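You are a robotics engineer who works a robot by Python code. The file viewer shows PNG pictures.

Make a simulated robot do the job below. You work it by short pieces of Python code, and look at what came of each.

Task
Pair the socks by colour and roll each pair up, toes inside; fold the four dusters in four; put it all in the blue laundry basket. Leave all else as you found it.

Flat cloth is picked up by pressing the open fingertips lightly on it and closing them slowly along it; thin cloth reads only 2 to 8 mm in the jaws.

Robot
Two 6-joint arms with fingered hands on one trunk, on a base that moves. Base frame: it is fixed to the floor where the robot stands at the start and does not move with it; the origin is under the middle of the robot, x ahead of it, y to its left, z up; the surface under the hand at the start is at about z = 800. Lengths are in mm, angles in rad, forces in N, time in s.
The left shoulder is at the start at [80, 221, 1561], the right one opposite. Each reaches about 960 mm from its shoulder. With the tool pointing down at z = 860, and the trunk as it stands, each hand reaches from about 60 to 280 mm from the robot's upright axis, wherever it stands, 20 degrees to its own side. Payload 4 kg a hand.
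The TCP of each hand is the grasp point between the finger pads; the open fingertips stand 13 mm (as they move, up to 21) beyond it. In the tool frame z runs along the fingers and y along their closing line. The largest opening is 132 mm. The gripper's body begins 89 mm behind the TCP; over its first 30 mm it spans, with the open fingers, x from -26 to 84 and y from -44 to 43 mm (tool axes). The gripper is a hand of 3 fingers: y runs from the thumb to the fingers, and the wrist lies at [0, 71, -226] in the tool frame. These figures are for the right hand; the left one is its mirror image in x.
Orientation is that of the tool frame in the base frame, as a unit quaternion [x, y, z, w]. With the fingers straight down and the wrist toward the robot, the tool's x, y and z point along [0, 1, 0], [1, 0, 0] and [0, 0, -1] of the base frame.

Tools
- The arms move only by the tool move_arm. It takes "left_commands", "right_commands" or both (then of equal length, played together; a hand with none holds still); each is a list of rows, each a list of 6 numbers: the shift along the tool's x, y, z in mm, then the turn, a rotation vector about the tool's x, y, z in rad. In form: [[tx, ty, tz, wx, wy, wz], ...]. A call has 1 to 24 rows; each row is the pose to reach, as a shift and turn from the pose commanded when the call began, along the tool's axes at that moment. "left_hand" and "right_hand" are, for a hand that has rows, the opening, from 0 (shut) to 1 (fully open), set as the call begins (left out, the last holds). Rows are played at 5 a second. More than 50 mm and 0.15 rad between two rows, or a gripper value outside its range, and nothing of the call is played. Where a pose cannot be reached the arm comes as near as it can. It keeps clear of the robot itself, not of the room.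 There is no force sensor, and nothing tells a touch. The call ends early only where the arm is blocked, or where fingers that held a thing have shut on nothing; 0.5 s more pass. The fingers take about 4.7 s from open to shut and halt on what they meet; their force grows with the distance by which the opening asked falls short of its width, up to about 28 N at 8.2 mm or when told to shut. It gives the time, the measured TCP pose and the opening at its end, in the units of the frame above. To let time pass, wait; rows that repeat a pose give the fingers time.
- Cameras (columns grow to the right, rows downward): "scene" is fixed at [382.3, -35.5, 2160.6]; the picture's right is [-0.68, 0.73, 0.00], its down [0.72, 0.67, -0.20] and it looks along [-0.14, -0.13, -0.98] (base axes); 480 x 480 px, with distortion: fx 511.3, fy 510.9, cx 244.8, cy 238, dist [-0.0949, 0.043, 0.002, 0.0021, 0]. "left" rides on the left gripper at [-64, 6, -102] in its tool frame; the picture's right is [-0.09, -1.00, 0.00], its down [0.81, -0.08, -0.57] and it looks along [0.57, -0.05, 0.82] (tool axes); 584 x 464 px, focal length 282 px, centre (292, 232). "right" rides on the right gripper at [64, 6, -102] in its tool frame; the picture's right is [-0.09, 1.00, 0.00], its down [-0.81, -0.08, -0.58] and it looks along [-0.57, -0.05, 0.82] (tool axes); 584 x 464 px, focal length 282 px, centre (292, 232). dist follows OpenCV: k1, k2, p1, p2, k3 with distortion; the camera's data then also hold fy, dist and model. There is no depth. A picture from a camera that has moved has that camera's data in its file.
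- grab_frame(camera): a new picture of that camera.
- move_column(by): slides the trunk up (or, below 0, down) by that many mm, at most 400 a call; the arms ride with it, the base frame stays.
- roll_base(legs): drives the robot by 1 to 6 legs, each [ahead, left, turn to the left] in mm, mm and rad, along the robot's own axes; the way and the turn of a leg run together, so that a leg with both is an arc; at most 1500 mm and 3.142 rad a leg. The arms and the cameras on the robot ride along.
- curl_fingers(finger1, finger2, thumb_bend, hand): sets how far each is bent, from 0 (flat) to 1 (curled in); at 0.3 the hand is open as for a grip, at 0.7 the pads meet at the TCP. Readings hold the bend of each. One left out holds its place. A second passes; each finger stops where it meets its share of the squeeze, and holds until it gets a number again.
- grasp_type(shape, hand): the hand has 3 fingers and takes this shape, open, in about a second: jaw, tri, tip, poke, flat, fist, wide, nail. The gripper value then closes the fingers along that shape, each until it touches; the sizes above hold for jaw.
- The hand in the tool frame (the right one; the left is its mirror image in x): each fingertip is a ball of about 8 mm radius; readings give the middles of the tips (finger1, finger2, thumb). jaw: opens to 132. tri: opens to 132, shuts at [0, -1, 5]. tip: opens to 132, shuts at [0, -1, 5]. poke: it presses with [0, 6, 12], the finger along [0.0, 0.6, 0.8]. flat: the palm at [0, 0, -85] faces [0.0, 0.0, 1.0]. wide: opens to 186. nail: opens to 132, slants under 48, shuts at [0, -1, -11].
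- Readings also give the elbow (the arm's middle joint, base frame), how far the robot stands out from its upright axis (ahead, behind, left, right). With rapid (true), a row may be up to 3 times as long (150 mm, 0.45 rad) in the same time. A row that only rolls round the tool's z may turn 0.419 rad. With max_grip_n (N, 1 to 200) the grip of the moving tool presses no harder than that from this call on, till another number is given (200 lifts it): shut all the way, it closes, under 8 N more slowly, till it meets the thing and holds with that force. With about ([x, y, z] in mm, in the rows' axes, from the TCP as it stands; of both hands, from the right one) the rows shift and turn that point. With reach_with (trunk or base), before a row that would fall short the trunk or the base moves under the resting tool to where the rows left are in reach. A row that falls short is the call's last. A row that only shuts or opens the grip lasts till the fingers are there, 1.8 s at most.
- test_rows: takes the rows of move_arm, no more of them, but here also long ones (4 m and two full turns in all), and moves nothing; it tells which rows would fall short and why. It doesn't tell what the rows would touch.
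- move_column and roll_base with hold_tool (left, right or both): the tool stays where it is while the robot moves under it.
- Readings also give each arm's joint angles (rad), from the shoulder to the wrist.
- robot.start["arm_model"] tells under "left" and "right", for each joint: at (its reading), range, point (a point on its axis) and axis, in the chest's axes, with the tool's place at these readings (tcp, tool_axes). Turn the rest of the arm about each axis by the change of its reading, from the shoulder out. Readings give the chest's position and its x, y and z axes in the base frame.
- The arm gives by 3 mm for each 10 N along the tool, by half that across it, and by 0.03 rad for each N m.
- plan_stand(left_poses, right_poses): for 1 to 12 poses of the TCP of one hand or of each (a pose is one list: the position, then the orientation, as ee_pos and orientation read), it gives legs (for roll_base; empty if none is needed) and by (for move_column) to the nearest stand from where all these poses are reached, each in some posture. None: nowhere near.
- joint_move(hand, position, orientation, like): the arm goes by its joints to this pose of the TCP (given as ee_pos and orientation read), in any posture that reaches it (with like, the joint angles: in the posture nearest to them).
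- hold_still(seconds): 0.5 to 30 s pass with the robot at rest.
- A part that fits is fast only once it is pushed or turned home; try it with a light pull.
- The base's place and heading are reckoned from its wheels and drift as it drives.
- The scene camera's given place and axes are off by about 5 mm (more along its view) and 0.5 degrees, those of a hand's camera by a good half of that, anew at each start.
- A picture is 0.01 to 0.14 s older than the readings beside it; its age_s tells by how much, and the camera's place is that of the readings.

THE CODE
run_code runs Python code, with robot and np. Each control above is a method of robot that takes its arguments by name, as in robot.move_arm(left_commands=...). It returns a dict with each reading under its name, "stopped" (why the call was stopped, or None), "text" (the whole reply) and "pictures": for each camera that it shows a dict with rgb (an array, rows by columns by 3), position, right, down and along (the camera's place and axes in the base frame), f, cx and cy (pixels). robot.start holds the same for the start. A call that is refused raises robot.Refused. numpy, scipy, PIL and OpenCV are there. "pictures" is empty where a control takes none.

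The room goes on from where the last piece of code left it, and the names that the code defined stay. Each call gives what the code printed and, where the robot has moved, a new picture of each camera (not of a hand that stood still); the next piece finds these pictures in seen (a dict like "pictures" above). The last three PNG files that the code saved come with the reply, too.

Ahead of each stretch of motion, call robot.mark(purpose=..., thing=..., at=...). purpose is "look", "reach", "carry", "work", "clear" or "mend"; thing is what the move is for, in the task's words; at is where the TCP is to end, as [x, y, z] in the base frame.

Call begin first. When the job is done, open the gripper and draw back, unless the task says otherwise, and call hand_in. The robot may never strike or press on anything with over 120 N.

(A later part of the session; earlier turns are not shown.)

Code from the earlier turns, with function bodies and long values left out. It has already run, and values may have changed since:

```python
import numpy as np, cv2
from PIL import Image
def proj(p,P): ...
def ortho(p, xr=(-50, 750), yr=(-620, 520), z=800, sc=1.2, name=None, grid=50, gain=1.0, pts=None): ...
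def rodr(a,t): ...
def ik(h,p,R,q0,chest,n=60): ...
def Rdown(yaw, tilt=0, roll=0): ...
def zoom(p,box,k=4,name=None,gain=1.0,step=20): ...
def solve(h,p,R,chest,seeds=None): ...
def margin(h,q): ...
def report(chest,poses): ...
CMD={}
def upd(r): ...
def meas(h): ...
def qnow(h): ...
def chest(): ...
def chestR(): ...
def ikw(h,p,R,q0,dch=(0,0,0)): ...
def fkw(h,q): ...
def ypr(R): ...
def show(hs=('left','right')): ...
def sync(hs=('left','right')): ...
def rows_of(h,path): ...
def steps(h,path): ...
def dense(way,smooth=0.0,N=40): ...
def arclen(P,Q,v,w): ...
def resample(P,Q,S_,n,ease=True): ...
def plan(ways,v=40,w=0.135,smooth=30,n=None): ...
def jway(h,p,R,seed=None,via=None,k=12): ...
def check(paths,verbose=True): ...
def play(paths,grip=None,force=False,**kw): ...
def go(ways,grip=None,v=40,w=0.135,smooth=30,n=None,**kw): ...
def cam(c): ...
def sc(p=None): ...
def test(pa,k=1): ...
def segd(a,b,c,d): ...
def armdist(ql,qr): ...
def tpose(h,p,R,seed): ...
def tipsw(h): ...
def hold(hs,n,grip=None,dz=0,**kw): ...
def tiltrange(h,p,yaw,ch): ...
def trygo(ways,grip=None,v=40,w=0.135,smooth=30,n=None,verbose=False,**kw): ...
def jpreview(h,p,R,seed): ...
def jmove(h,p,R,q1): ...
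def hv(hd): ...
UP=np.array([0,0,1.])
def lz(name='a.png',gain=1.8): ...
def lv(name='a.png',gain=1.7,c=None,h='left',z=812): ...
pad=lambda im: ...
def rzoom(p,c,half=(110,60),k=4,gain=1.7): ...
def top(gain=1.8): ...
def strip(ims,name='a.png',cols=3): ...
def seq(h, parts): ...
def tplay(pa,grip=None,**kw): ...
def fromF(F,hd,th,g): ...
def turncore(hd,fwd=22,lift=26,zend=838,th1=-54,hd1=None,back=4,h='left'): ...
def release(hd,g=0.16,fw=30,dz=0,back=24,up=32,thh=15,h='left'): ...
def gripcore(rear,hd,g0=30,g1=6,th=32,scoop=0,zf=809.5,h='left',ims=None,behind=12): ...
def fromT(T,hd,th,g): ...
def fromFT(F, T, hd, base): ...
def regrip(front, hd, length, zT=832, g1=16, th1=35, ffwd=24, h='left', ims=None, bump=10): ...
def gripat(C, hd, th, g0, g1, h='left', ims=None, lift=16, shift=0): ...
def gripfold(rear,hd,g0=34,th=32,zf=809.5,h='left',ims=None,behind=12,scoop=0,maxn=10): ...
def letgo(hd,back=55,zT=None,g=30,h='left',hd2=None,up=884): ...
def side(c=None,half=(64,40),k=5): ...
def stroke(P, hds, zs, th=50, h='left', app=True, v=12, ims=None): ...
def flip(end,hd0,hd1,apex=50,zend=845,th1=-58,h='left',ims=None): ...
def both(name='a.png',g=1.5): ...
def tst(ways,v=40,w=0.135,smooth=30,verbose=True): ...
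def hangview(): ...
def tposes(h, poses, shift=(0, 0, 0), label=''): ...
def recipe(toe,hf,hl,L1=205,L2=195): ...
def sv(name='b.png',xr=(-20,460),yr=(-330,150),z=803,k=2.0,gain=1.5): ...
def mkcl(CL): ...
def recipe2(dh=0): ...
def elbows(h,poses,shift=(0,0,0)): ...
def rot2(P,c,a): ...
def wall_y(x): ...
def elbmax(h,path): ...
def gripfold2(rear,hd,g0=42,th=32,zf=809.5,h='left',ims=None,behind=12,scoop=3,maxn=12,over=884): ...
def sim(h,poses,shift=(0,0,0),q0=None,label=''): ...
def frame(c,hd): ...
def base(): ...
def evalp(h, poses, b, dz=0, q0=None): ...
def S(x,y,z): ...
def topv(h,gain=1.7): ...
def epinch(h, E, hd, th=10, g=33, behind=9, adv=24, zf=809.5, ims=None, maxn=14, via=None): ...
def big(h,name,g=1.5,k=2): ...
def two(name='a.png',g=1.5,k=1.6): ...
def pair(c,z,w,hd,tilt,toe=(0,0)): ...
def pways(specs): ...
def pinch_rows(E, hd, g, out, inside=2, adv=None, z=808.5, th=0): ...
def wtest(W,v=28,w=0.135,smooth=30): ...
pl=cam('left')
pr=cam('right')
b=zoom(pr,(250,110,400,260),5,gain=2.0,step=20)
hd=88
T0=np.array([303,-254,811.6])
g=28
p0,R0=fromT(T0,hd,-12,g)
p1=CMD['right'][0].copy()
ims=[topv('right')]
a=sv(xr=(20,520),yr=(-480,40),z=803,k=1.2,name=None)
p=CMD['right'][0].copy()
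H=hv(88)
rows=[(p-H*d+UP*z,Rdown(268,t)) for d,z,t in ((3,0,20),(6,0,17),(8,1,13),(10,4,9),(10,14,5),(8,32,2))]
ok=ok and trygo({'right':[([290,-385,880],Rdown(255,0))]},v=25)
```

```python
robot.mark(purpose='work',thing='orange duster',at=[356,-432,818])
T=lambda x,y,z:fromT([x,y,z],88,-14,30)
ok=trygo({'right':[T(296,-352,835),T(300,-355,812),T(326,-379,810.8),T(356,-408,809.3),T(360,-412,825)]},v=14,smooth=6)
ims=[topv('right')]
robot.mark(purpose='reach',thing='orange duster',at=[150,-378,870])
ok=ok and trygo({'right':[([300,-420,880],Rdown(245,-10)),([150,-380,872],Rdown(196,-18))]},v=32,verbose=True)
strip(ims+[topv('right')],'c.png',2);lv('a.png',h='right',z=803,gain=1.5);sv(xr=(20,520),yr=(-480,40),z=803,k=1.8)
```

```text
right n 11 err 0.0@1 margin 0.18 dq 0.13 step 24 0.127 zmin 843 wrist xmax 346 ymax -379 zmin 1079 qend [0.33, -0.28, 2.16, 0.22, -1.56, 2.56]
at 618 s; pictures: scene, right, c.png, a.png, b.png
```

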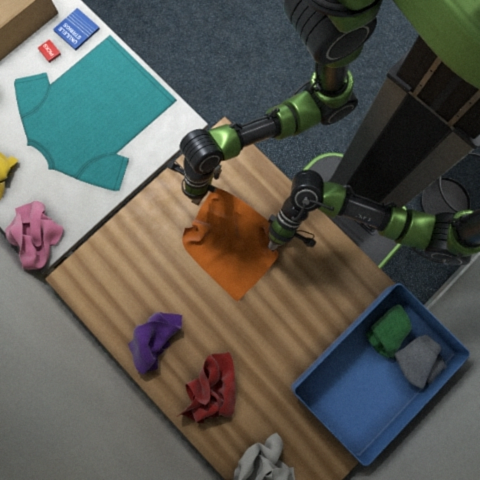

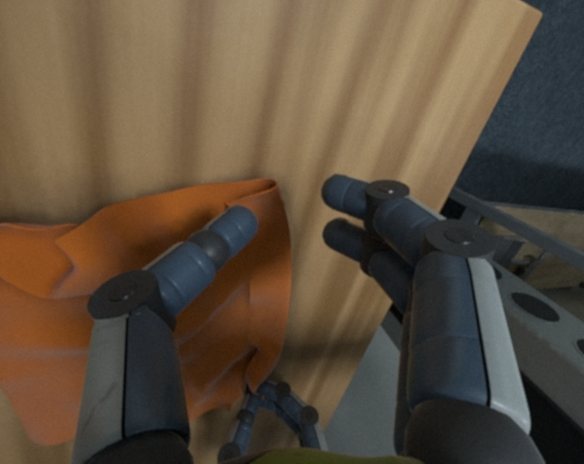

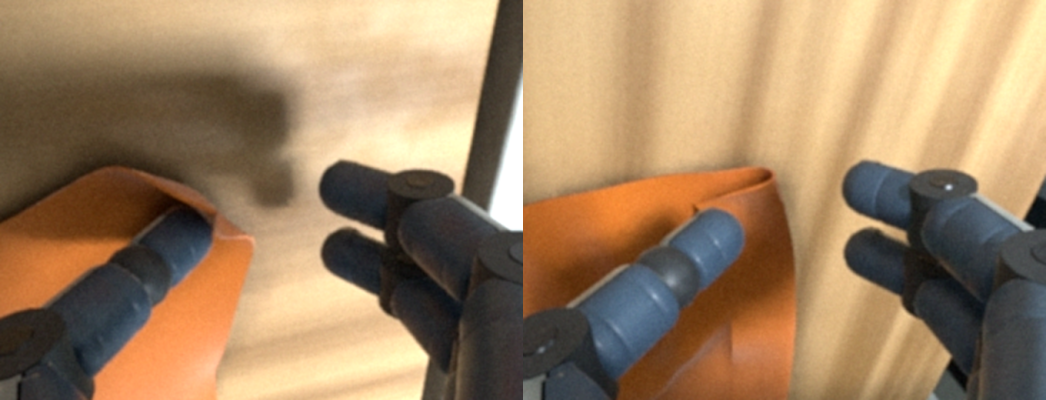

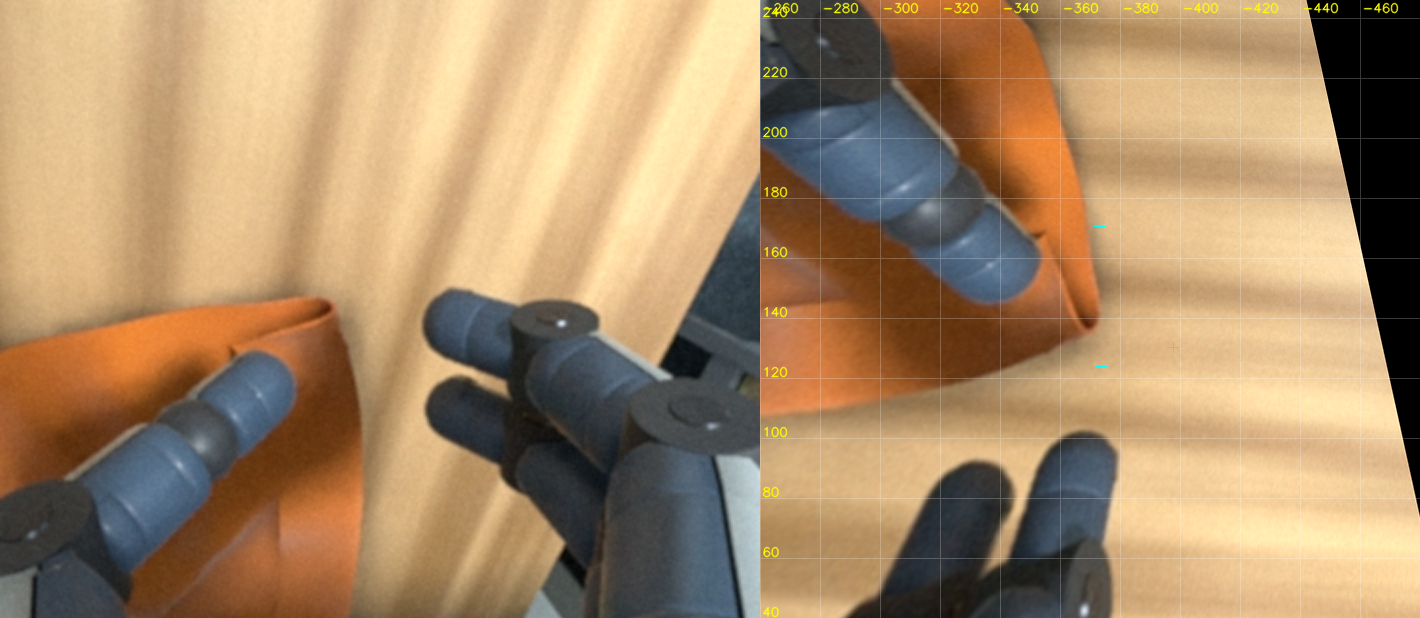

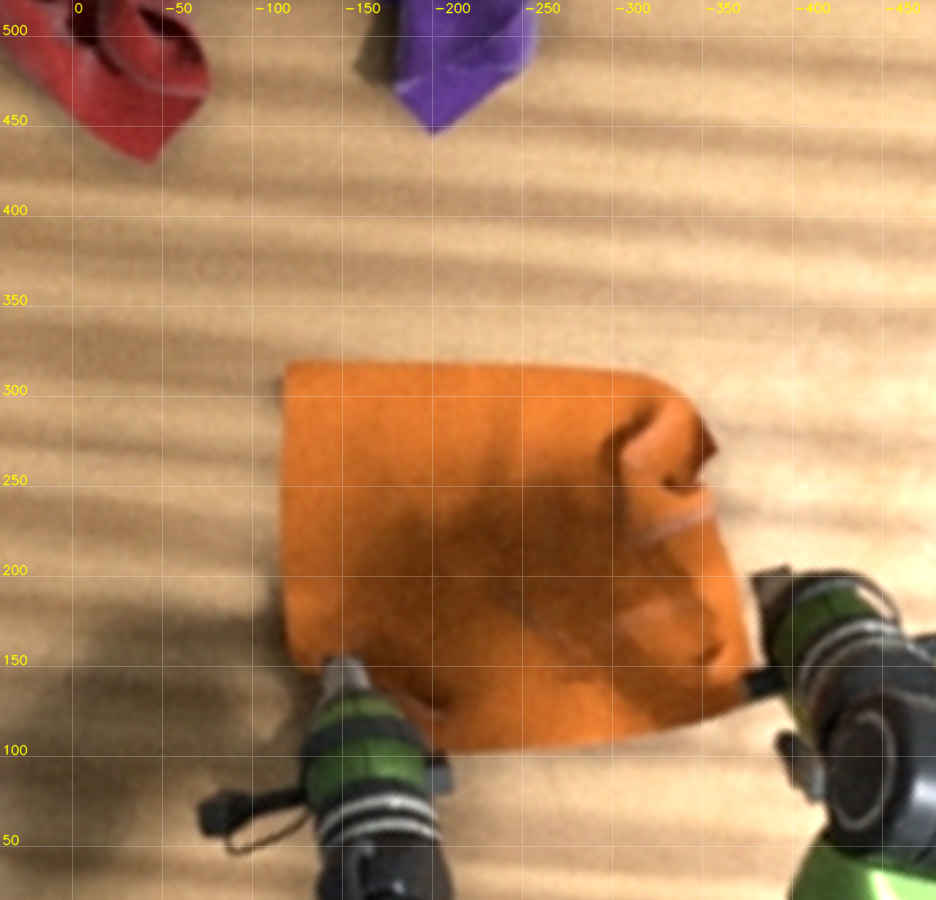

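```python
show()
```

```text
t 618.0 stopped None chest [-178.5, -72.8, 1411.4]
left [ 126.5 -147.7  824.5] [-1.72e+02  3.70e+00  1.00e-01] cmd [ 126.8 -148.1  824. ] gap 0.0 q [-1.14, -0.12, 1.83, -0.73, -1.48, -1.87] tips [[-12.1, 6.4, 5.6], [11.7, 5.6, 5.3], [0.1, -4.5, 3.6]]
right [ 149.6 -379.6  872.2] [-164.   -17.8    0.3] cmd [ 150. -380.  872.] gap 29.8 q [0.32, -0.3, 2.17, 0.21, -1.55, 2.57] tips [[12.2, 23.0, 5.6], [-12.8, 22.7, 4.7], [-0.3, -24.4, 4.4]]
at 618 s; pictures: none, as the robot has not moved
```

```python
sv('b.png',xr=(-20,700),yr=(-540,420),z=803,k=1.2)
two('a.png')
ortho(sc(),xr=(60,380),yr=(-420,-70),z=803,sc=3,name='c.png',gain=1.5,grid=20)
```

```text
at 618 s; pictures: b.png, a.png, c.png
```

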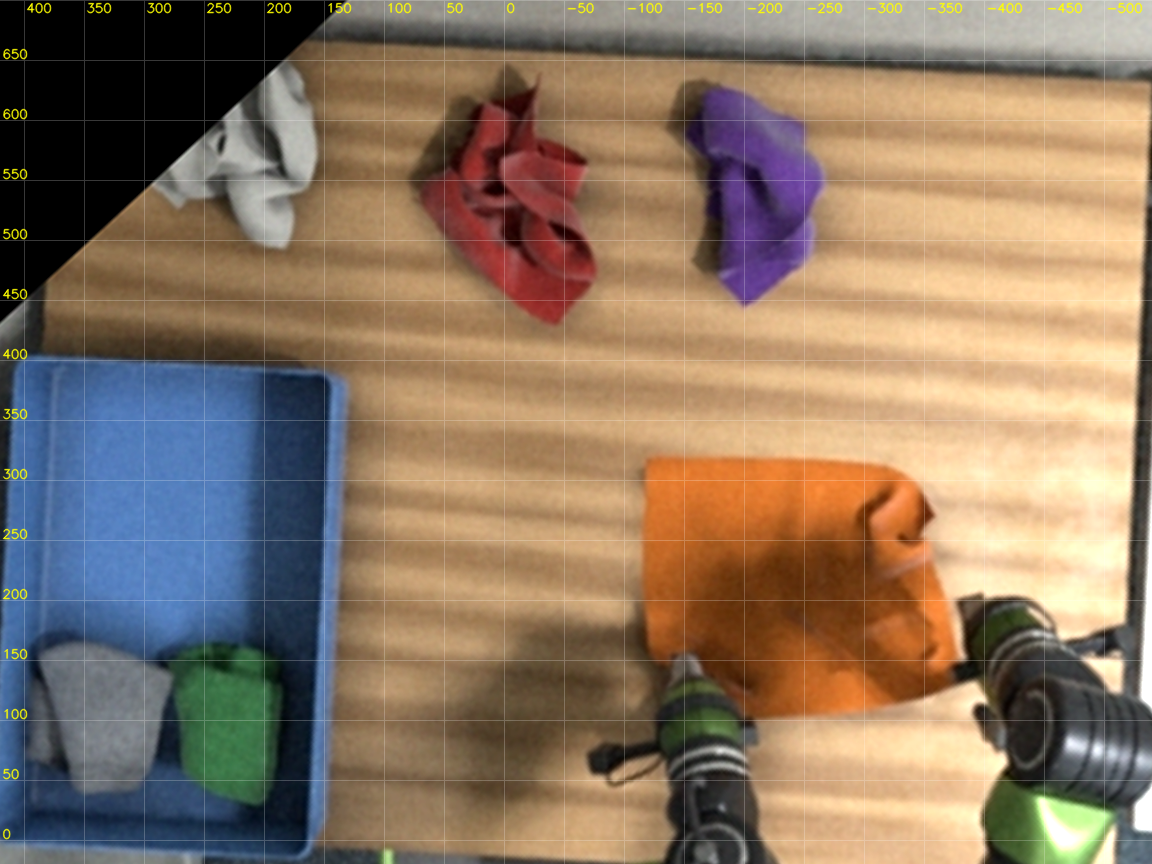

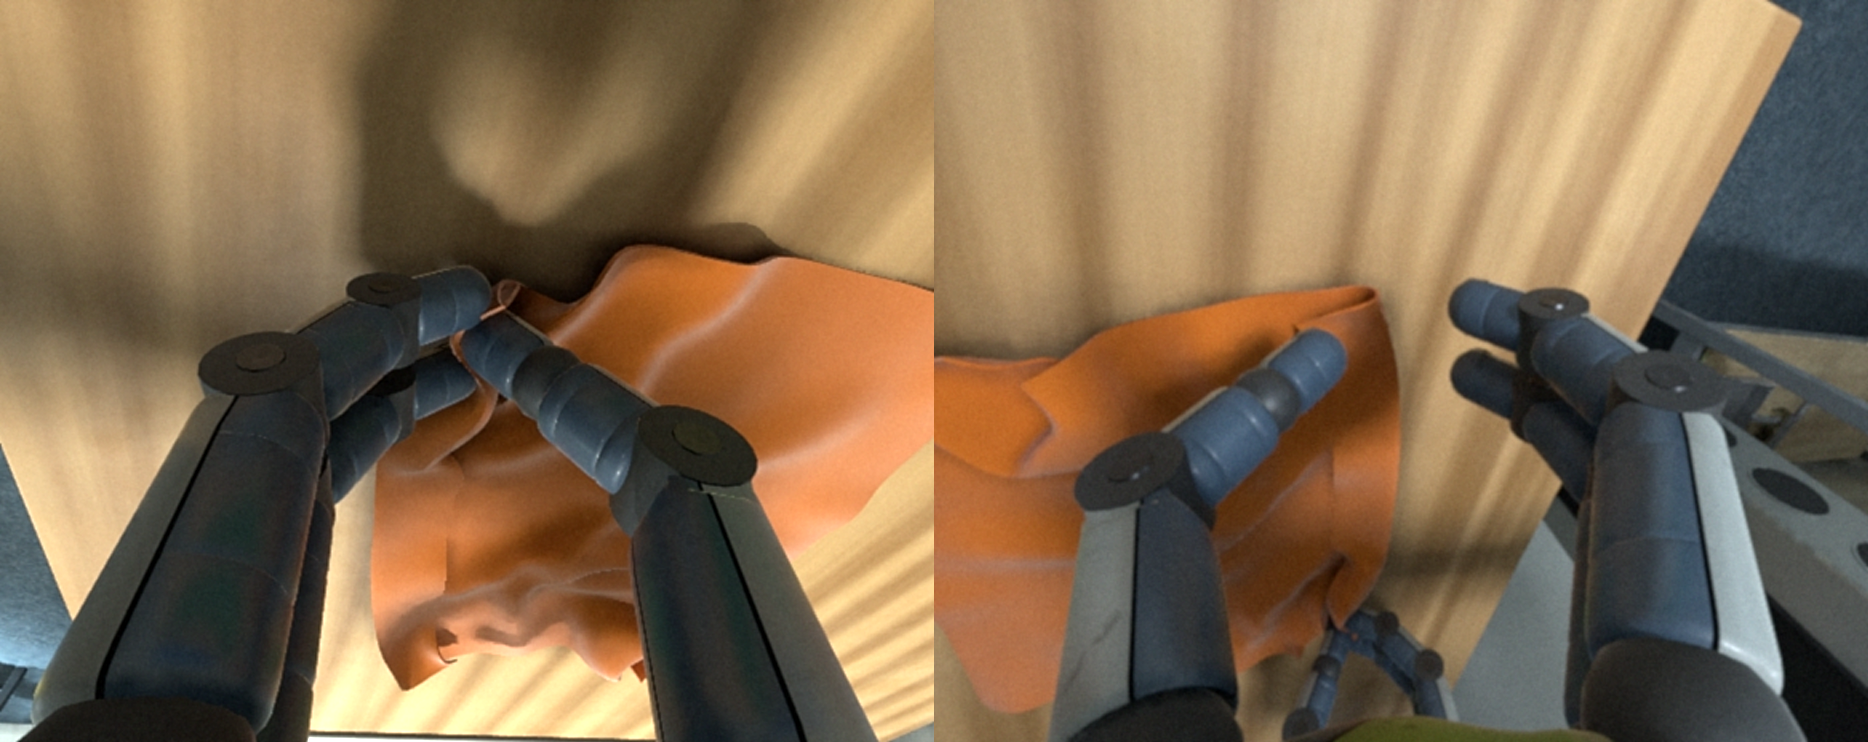

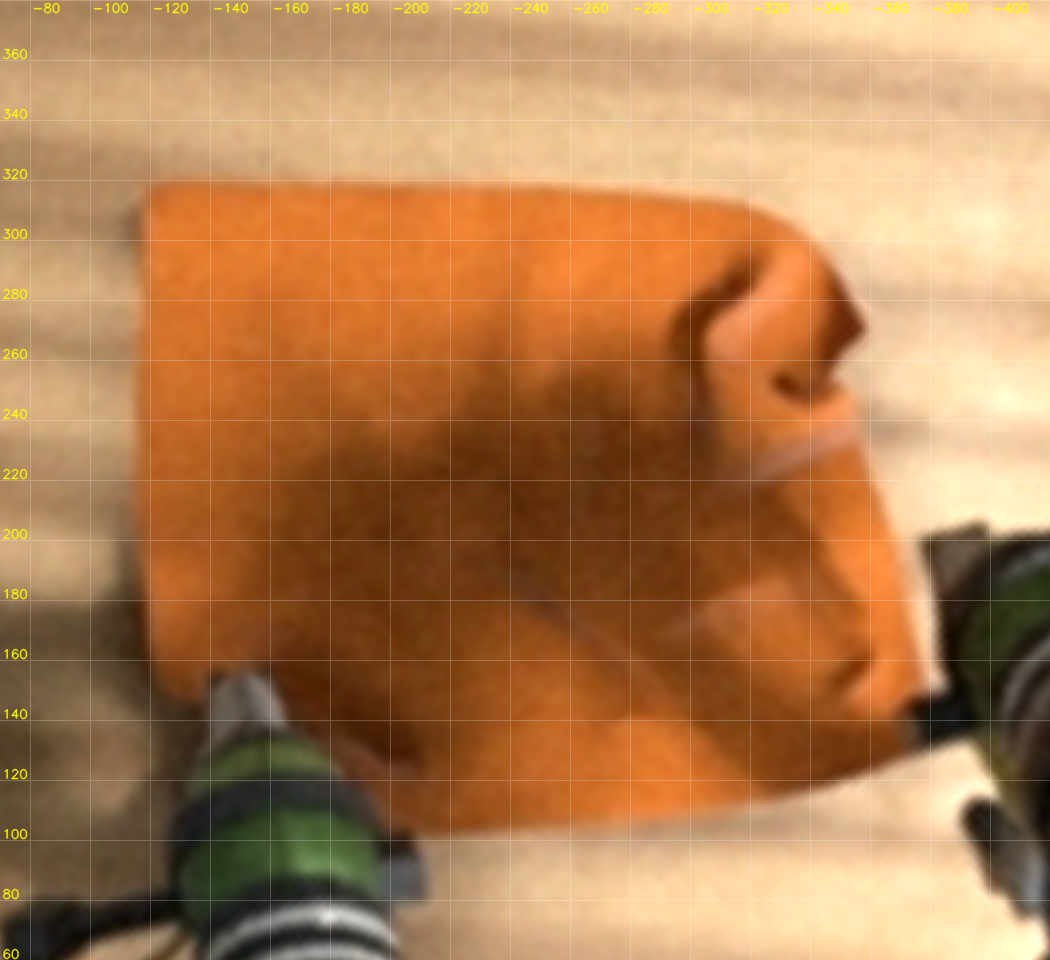

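```python
robot.mark(purpose='reach',thing='orange duster, far right corner',at=[275,-360,850])
ok=trygo({'right':[(np.array([225,-375,875.]),Rdown(235,-8)),(np.array([274,-360,856.]),Rdown(272,4))]},v=25,w=0.145,verbose=True)
show(['right']); big('right','a.png'); lv('b.png',h='right',z=808); None
```

```text
right n 11 err 2.5@10 margin 0.00 dq 0.12 step 15 0.137 zmin 856 wrist xmax 277 ymax -381 zmin 1076 qend [0.38, 0.08, 1.7, 0.78, -2.01, 1.41]
right n 11 err 2.5@10 margin 0.00 dq 0.12 step 15 0.137 zmin 856 wrist xmax 277 ymax -381 zmin 1076 qend [0.38, 0.08, 1.7, 0.78, -2.01, 1.41]
t 620.8 stopped None chest [-178.0, -72.9, 1411.4]
right [ 274.1 -359.1  855.3] [-87.9   4.    0.1] cmd [ 274. -360.  856.] gap 29.8 q [0.38, 0.07, 1.72, 0.78, -2.01, 1.42] tips [[12.2, 23.0, 5.6], [-12.8, 22.7, 4.7], [-0.3, -24.4, 4.4]]
at 621 s; pictures: scene, right, a.png, b.png
```

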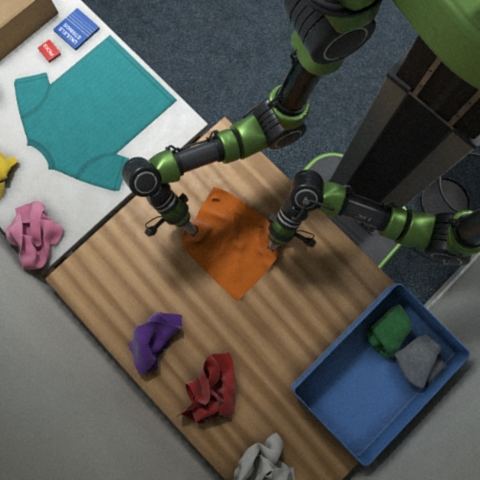

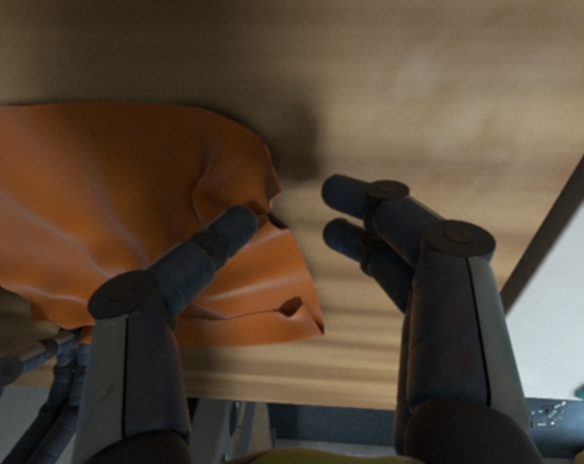

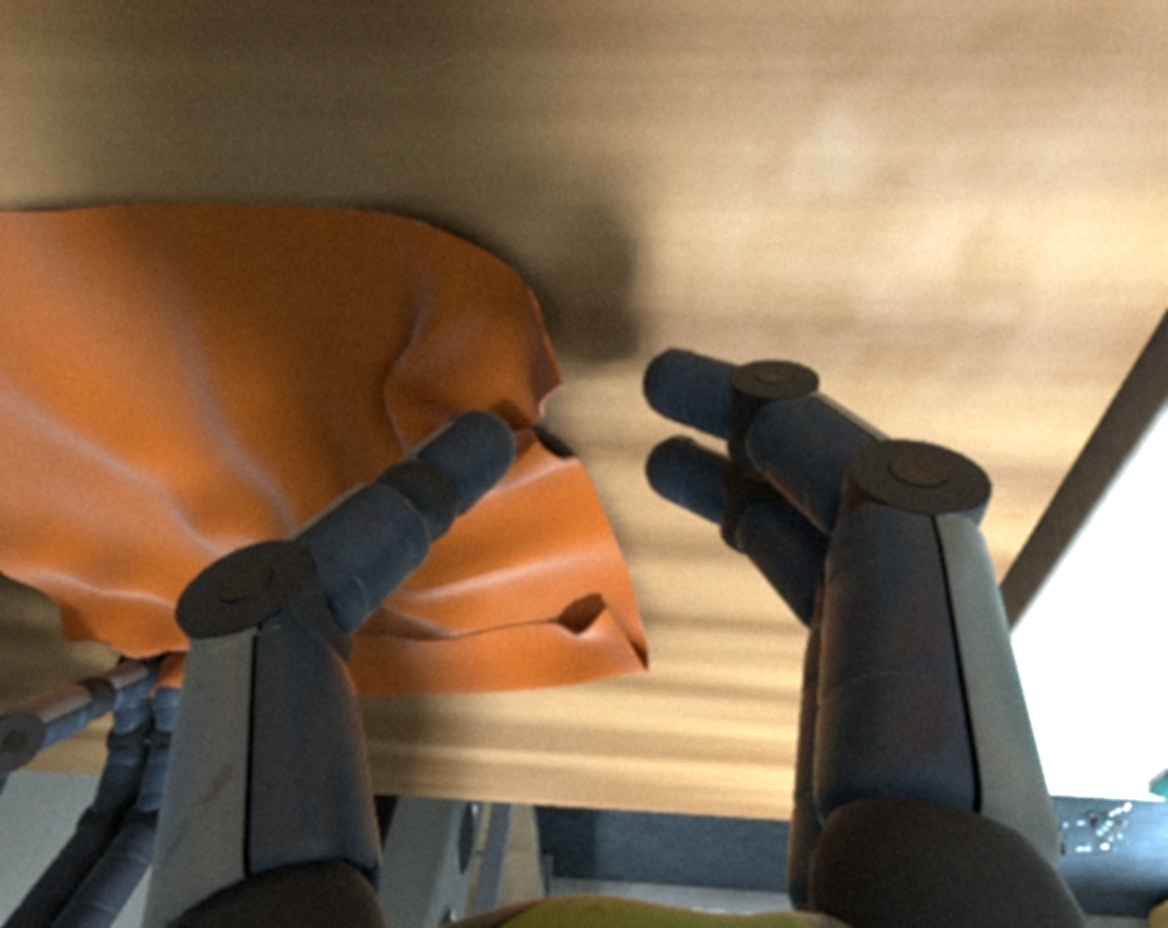

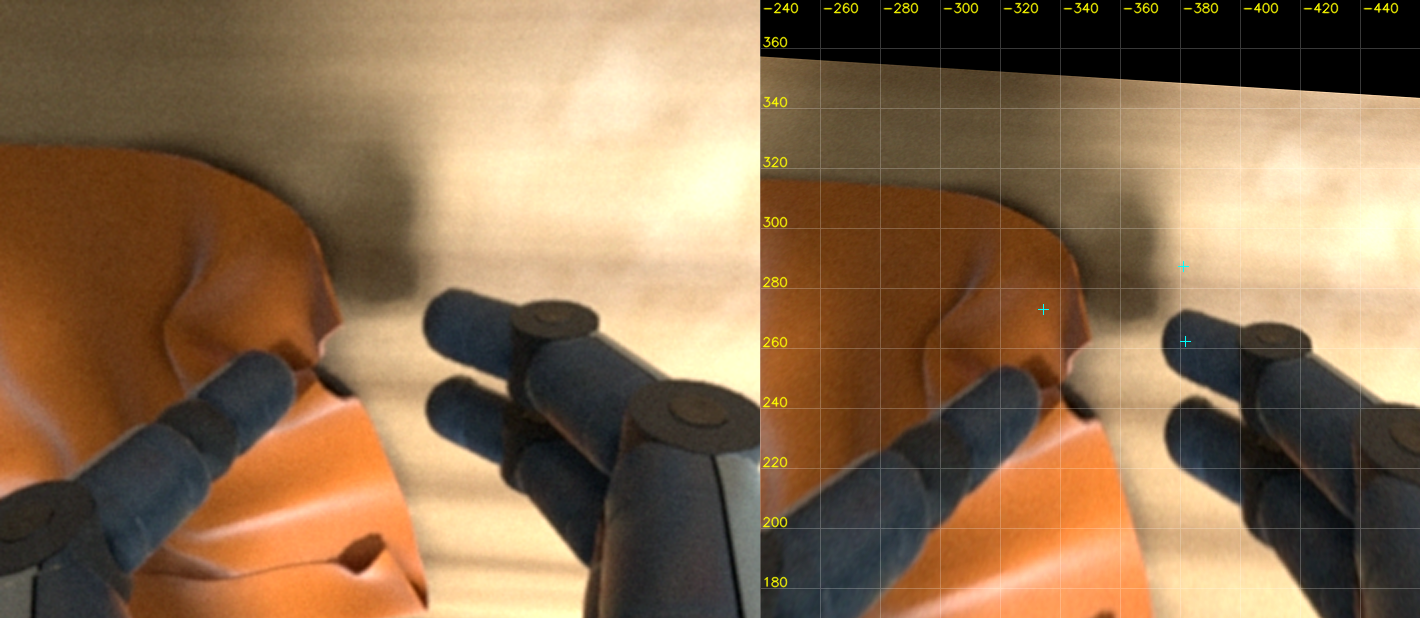

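```python
robot.mark(purpose='reach',thing='orange duster, far right corner',at=[277,-340,815])
hd=100;g=30;H=hv(hd)
F0=np.array([282,-371,810.5]);p0,R0=fromF(F0,hd,0,g)
n=5;rows=[fromF(F0+22*H*(i+1)/n,hd,0,g+(3-g)*(i+1)/n) for i in range(n)]
ims=[]
ok=trygo({'right':[(p0+UP*18-3*H,R0),(p0,R0)]},v=18,w=0.14,smooth=10,verbose=True)
ims.append(topv('right'))
strip(ims,'a.png'); show(['right'])
```

```text
right n 3 err 1.6@0 margin 0.00 dq 0.07 step 14 0.091 zmin 816 wrist xmax 291 ymax -418 zmin 1041 qend [0.31, 0.08, 1.6, 0.66, -1.96, 1.26]
t 622.0 stopped None chest [-177.9, -73.0, 1411.4]
right [ 277.7 -348.   816. ] [-80.1   0.    0. ] cmd [ 278.  -348.3  815.5] gap 29.8 q [0.3, 0.07, 1.62, 0.66, -1.96, 1.27] tips [[12.2, 23.0, 5.6], [-12.8, 22.7, 4.7], [-0.3, -24.4, 4.4]]
at 622 s; pictures: scene, right, a.png
```

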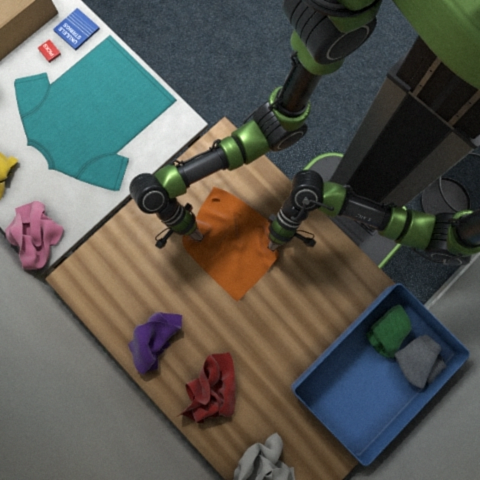

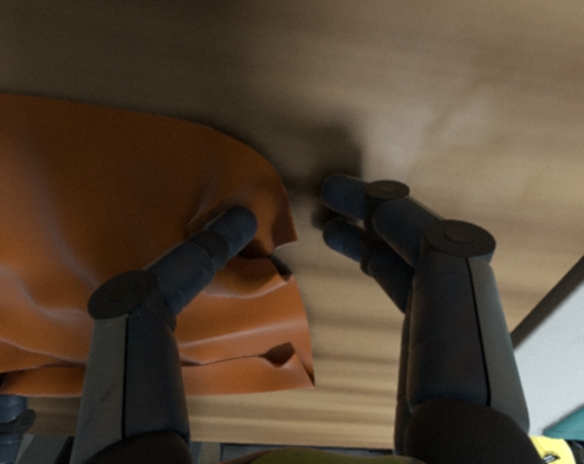

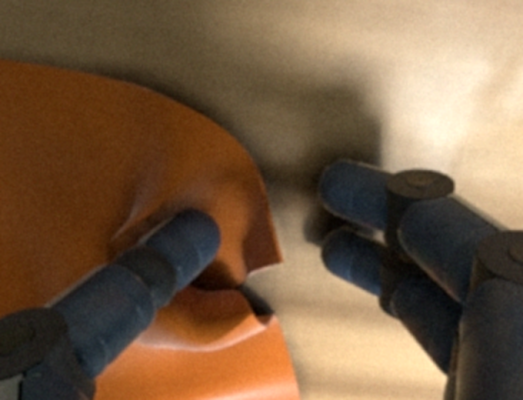

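```python
ims=[]
ok=tplay({'right':rows},{'right':0},max_grip_n=14)
ims.append(topv('right')); strip(ims,'a.png'); show(['right'])
# check the draw
W={'right':[(np.array([296,-360,822.]),Rdown(284,-4,3)),(np.array([312,-372,820.]),Rdown(288,-12,5))],
   'left':[(np.array([104,-141,822.]),Rdown(186,0)),(np.array([82,-135,820.]),Rdown(184,-6))]}
wtest(W,v=12)
```

```text
t 623.7 stopped None chest [-178.2, -72.9, 1411.4]
right [ 276.2 -339.6  816.6] [-80.2   0.    0. ] cmd [ 276.5 -340.   815.5] gap 0.0 q [0.28, 0.06, 1.63, 0.67, -1.96, 1.28] tips [[12.0, 7.0, 6.8], [-11.6, 4.9, 7.0], [-0.4, -11.6, 6.9]]
right n 5 err 0.3@1 margin 0.05 dq 0.07 step 12 0.092 zmin 817 wrist xmax 300 ymax -399 zmin 1044 qend [0.26, 0.09, 1.62, 0.47, -1.9, 1.07]
left n 5 err 0.2@1 margin 0.51 dq 0.05 step 12 0.054 zmin 820 wrist xmax 39 ymax -138 zmin 1045 qend [-1.13, -0.17, 1.9, -0.55, -1.5, -1.97]
    ['every row is in reach'] (173, array([-112.,  172., 1035.]))
at 624 s; pictures: scene, right, a.png
```

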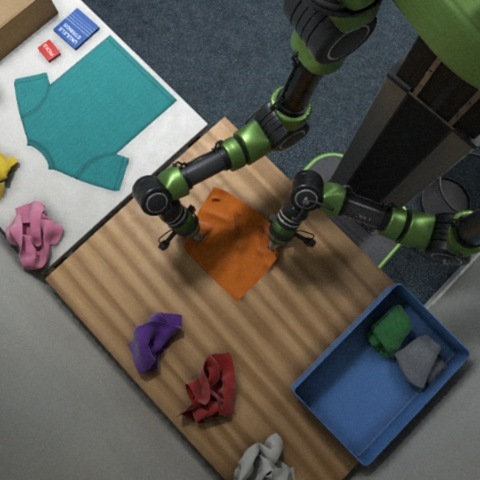

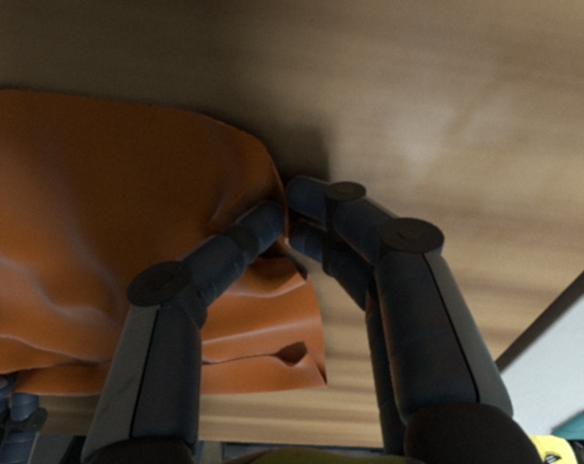

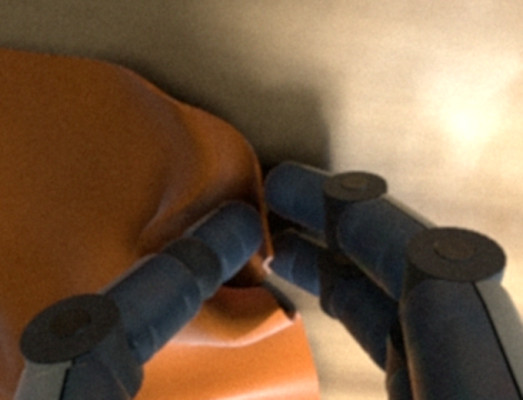

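```python
robot.mark(purpose='work',thing='orange duster: spread it',at=[310,-372,818])
W={'right':[(np.array([278,-341,820.]),Rdown(280,-1,1)),(np.array([296,-359,821.]),Rdown(286,-3,4)),(np.array([308,-370,818.]),Rdown(290,-5,6))],
   'left':[(np.array([125,-148,824.]),Rdown(188,4)),(np.array([108,-142,822.]),Rdown(186,4)),(np.array([92,-138,820.]),Rdown(184,4))]}
ok=trygo(W,v=9,smooth=8,verbose=True); show()
two('a.png'); ortho(sc(),xr=(30,380),yr=(-420,-70),z=803,sc=2.5,name='c.png',gain=1.5,grid=20);None
```

```text
right n 7 err 0.2@5 margin 0.03 dq 0.05 step 8 0.040 zmin 818 wrist xmax 303 ymax -408 zmin 1046 qend [0.31, 0.12, 1.57, 0.57, -1.97, 1.01]
left n 7 err 0.1@5 margin 0.53 dq 0.01 step 6 0.013 zmin 820 wrist xmax 38 ymax -144 zmin 1040 qend [-1.22, -0.18, 1.88, -0.73, -1.47, -1.86]
t 626.0 stopped None chest [-177.8, -72.8, 1411.4]
left [  92.  -137.5  819.9] [-1.76e+02  3.80e+00  1.00e-01] cmd [  92. -138.  820.] gap 0.0 q [-1.22, -0.19, 1.89, -0.74, -1.47, -1.86] tips [[-12.1, 6.4, 5.6], [11.7, 5.6, 5.3], [0.1, -4.5, 3.6]]
right [ 307.6 -369.1  818.3] [-70.   -4.8   5.7] cmd [ 308. -370.  818.] gap 0.0 q [0.31, 0.11, 1.59, 0.58, -1.98, 1.02] tips [[11.9, 5.0, 5.2], [-11.5, 4.2, 6.3], [0.0, -5.8, 3.7]]
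at 626 s; pictures: scene, right, left, a.png, c.png
```

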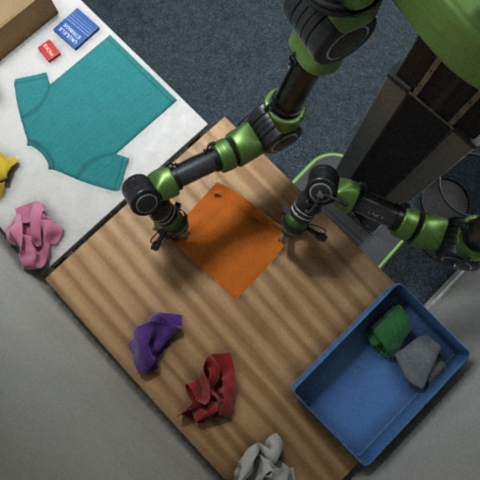

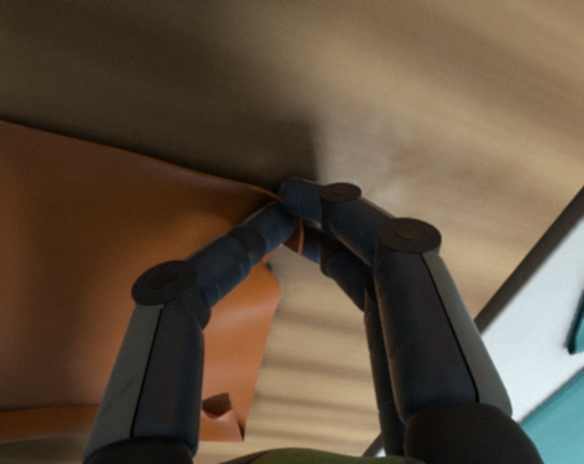

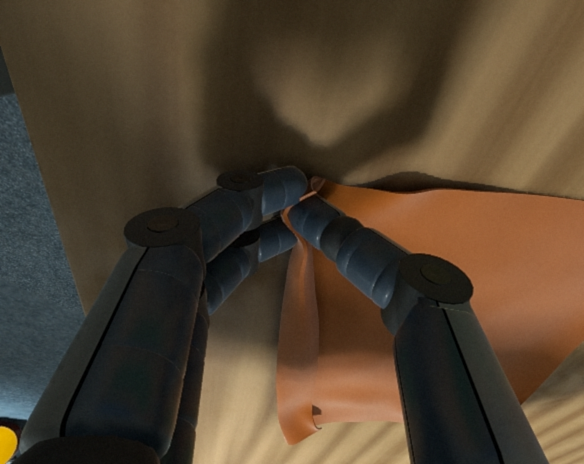

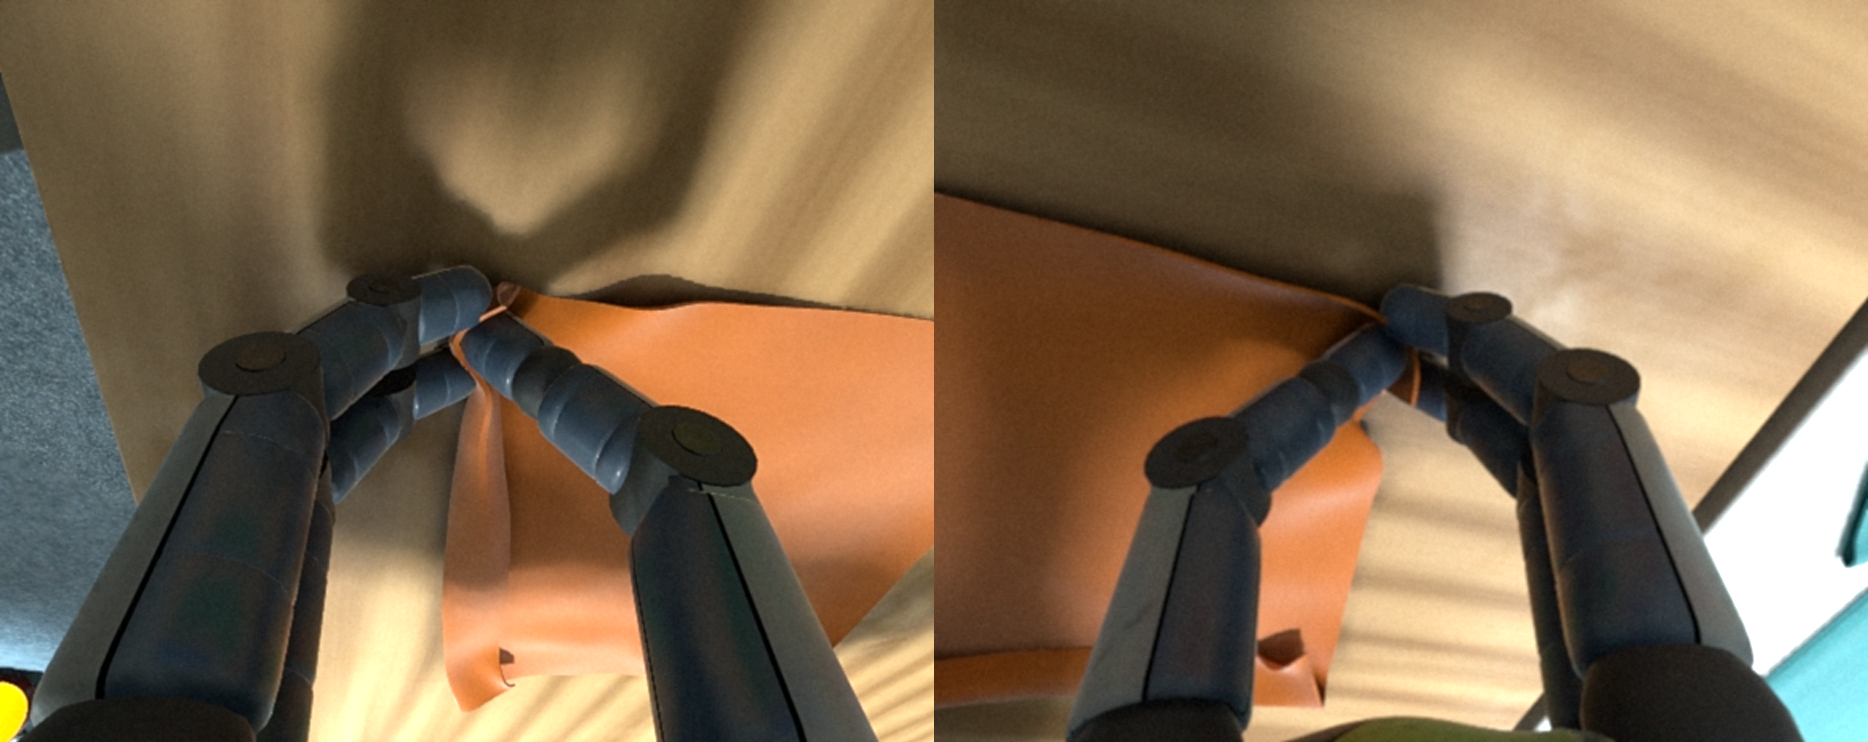

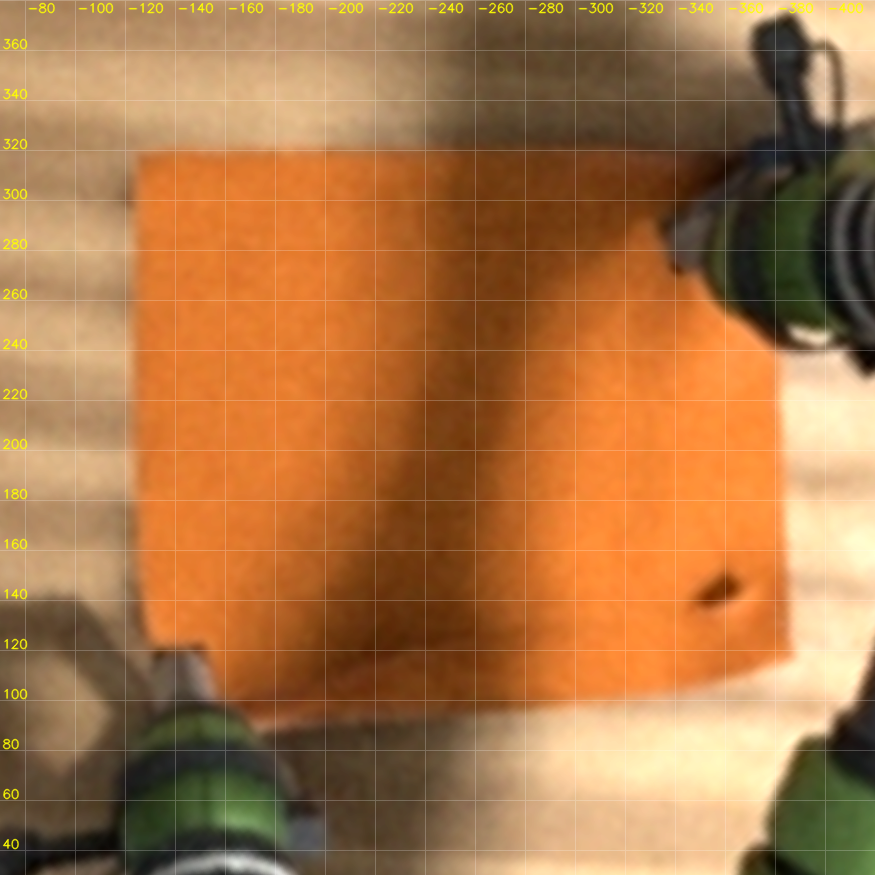

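```python
T0=tipsw('right')[2];print(T0)
hd=115;H=hv(hd)
def fromT2(T,yaw,th,ro,g):
    R=Rdown(yaw,th,ro); return np.array(T,float)-R@np.array([0,-g/2-9,4.]),R
def fromF2(F,yaw,th,ro,g):
    R=Rdown(yaw,th,ro); return np.array(F,float)-R@np.array([0,g/2+8,5.]),R
rows=[fromT2(np.r_[(T0-dx*H)[:2],z],290,-6,6,gg) for dx,z,gg in [(-1,813,3),(1,812,9),(6,811.5,14),(14,811.5,20),(23,812,25),(31,816,30)]]
pe=rows[-1][0]
pa=seq('right',[('rows',rows),('way',[(pe+[-4,-4,22],Rdown(282,-7,5)),(np.array([230,-392,866.]),Rdown(240,-12,2)),(np.array([140,-368,858.]),Rdown(198,-17))],dict(v=26,w=0.148,smooth=20))])
check({'right':pa})
N=len(pa);print(N,robot.test_rows(right_commands=rows_of('right',pa))['text'][:600])
for x in (125,110):
  for t in (-12,-16,-20):
    print(x,t,robot.test_rows(right_commands=rows_of('right',[(np.array([x,-362,817.]),Rdown(196,t))]))['text'][:150])
```

```text
[ 306.0763941  -363.83560921  814.14129651]
right n 19 err 0.2@4 margin 0.02 dq 0.15 step 18 0.136 zmin 817 wrist xmax 321 ymax -368 zmin 1048 qend [0.3, -0.34, 2.16, 0.23, -1.49, 2.54]
19 every row is in reach
right fingertips at the last pose, as now bent (base frame): [[137.0, -381.0, 855.0], [131.0, -358.0, 854.0], [144.0, -366.0, 853.0]]
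125 -12 right hand would fall short: row 1 (row 1: the arm would meet the robot's body; short by 18.0 mm and 0.157 rad; the last pose is in reach with the tru
125 -16 right hand would fall short: row 1 (row 1: the arm would meet the robot's body; short by 5.0 mm and 0.035 rad; the last pose is in reach with the trun
125 -20 every row is in reach
right fingertips at the last pose, as now bent (base frame): [[122.0, -375.0, 815.0], [116.0, -352.0, 813.0], [129.0, -360.0, 81
110 -12 right hand would fall short: row 1 (row 1: the arm would meet the robot's body; short by 32.0 mm and 0.262 rad; the last pose is in reach with the tru
110 -16 right hand would fall short: row 1 (row 1: the arm would meet the robot's body; short by 22.0 mm and 0.175 rad; the last pose is in reach with the tru
110 -20 every row is in reach
right fingertips at the last pose, as now bent (base frame): [[107.0, -375.0, 814.0], [101.0, -352.0, 813.0], [114.0, -360.0, 81
at 626 s; pictures: scene
```

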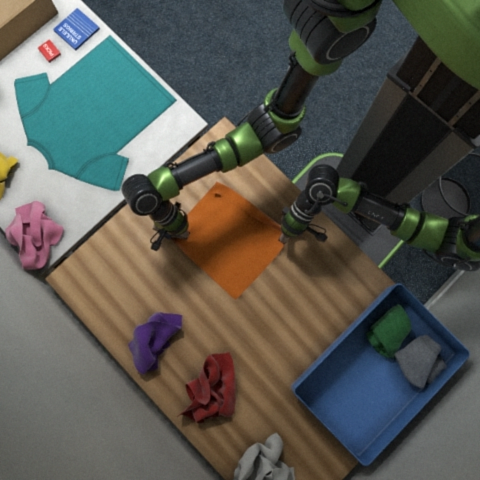

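```python
robot.mark(purpose='clear',thing='orange duster, far right corner',at=[322,-398,840])
ok=tplay({'right':pa[:8]},{'right':30/132})
im1=topv('right')
robot.mark(purpose='reach',thing='orange duster, near right corner',at=[140,-368,858])
ok=ok and tplay({'right':pa[8:]})
show(['right']); lv('a.png',h='right',z=806); strip([im1],'b.png'); ortho(sc(),xr=(30,380),yr=(-420,-70),z=803,sc=2.5,name='c.png',gain=1.5,grid=20);None
```

```text
t 631.2 stopped None chest [-178.7, -72.6, 1411.4]
right [ 139.5 -367.7  858.8] [-161.9  -17.     0. ] cmd [ 140. -368.  858.] gap 31.0 q [0.3, -0.35, 2.17, 0.23, -1.5, 2.54] tips [[12.4, 23.3, 4.1], [-12.2, 22.5, 5.6], [0.6, -24.0, 4.1]]
at 631 s; pictures: scene, right, a.png, b.png, c.png
```

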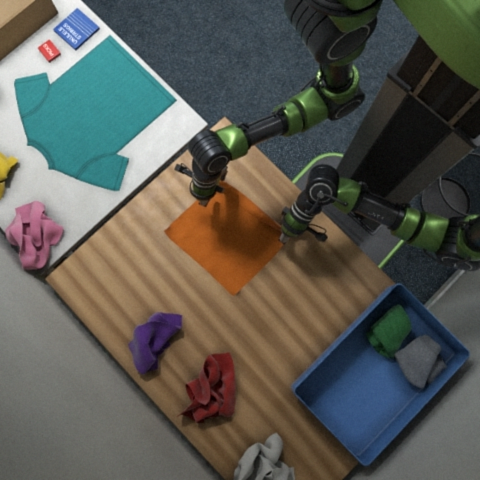

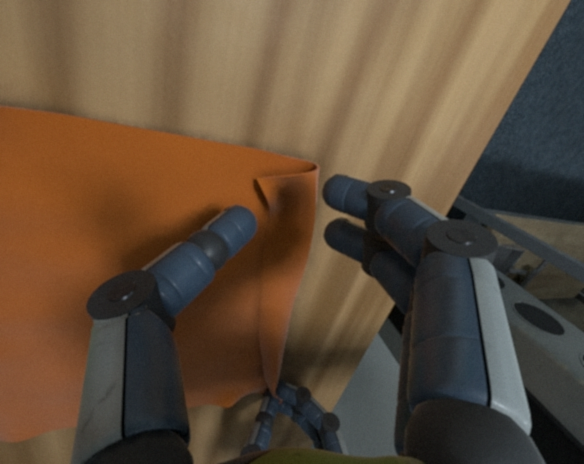

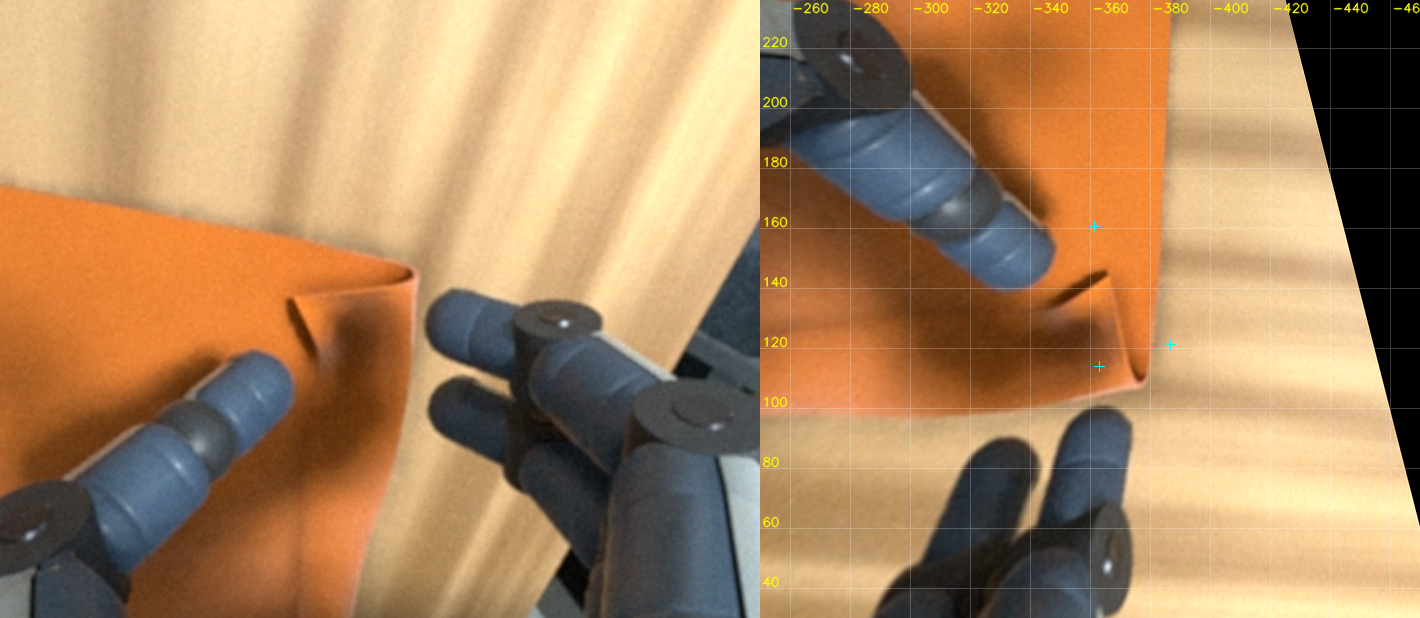

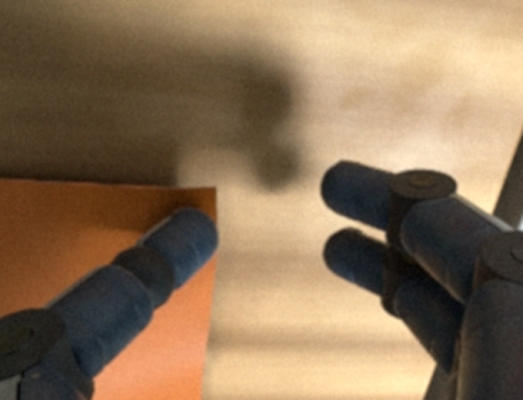

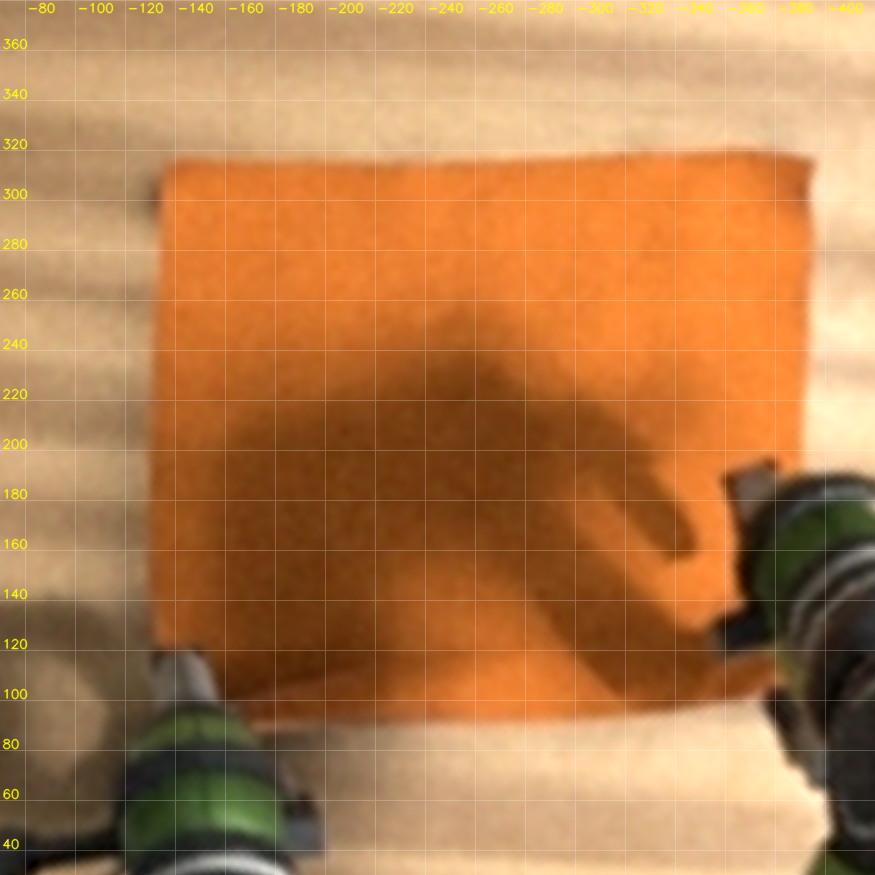

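```python
pl=cam('left');pr=cam('right')
print(proj(pl,[143,-367,808]),proj(pr,[143,-367,808]))
a=zoom(pl,(260,390,350,455),8,gain=1.7,step=10); b=zoom(pr,(235,150,330,230),8,gain=1.7,step=10)
strip([a,b],'a.png')
```

```text
[306.33041172 418.75779149] [259.16230261 178.13212217]
at 631 s; pictures: a.png
```

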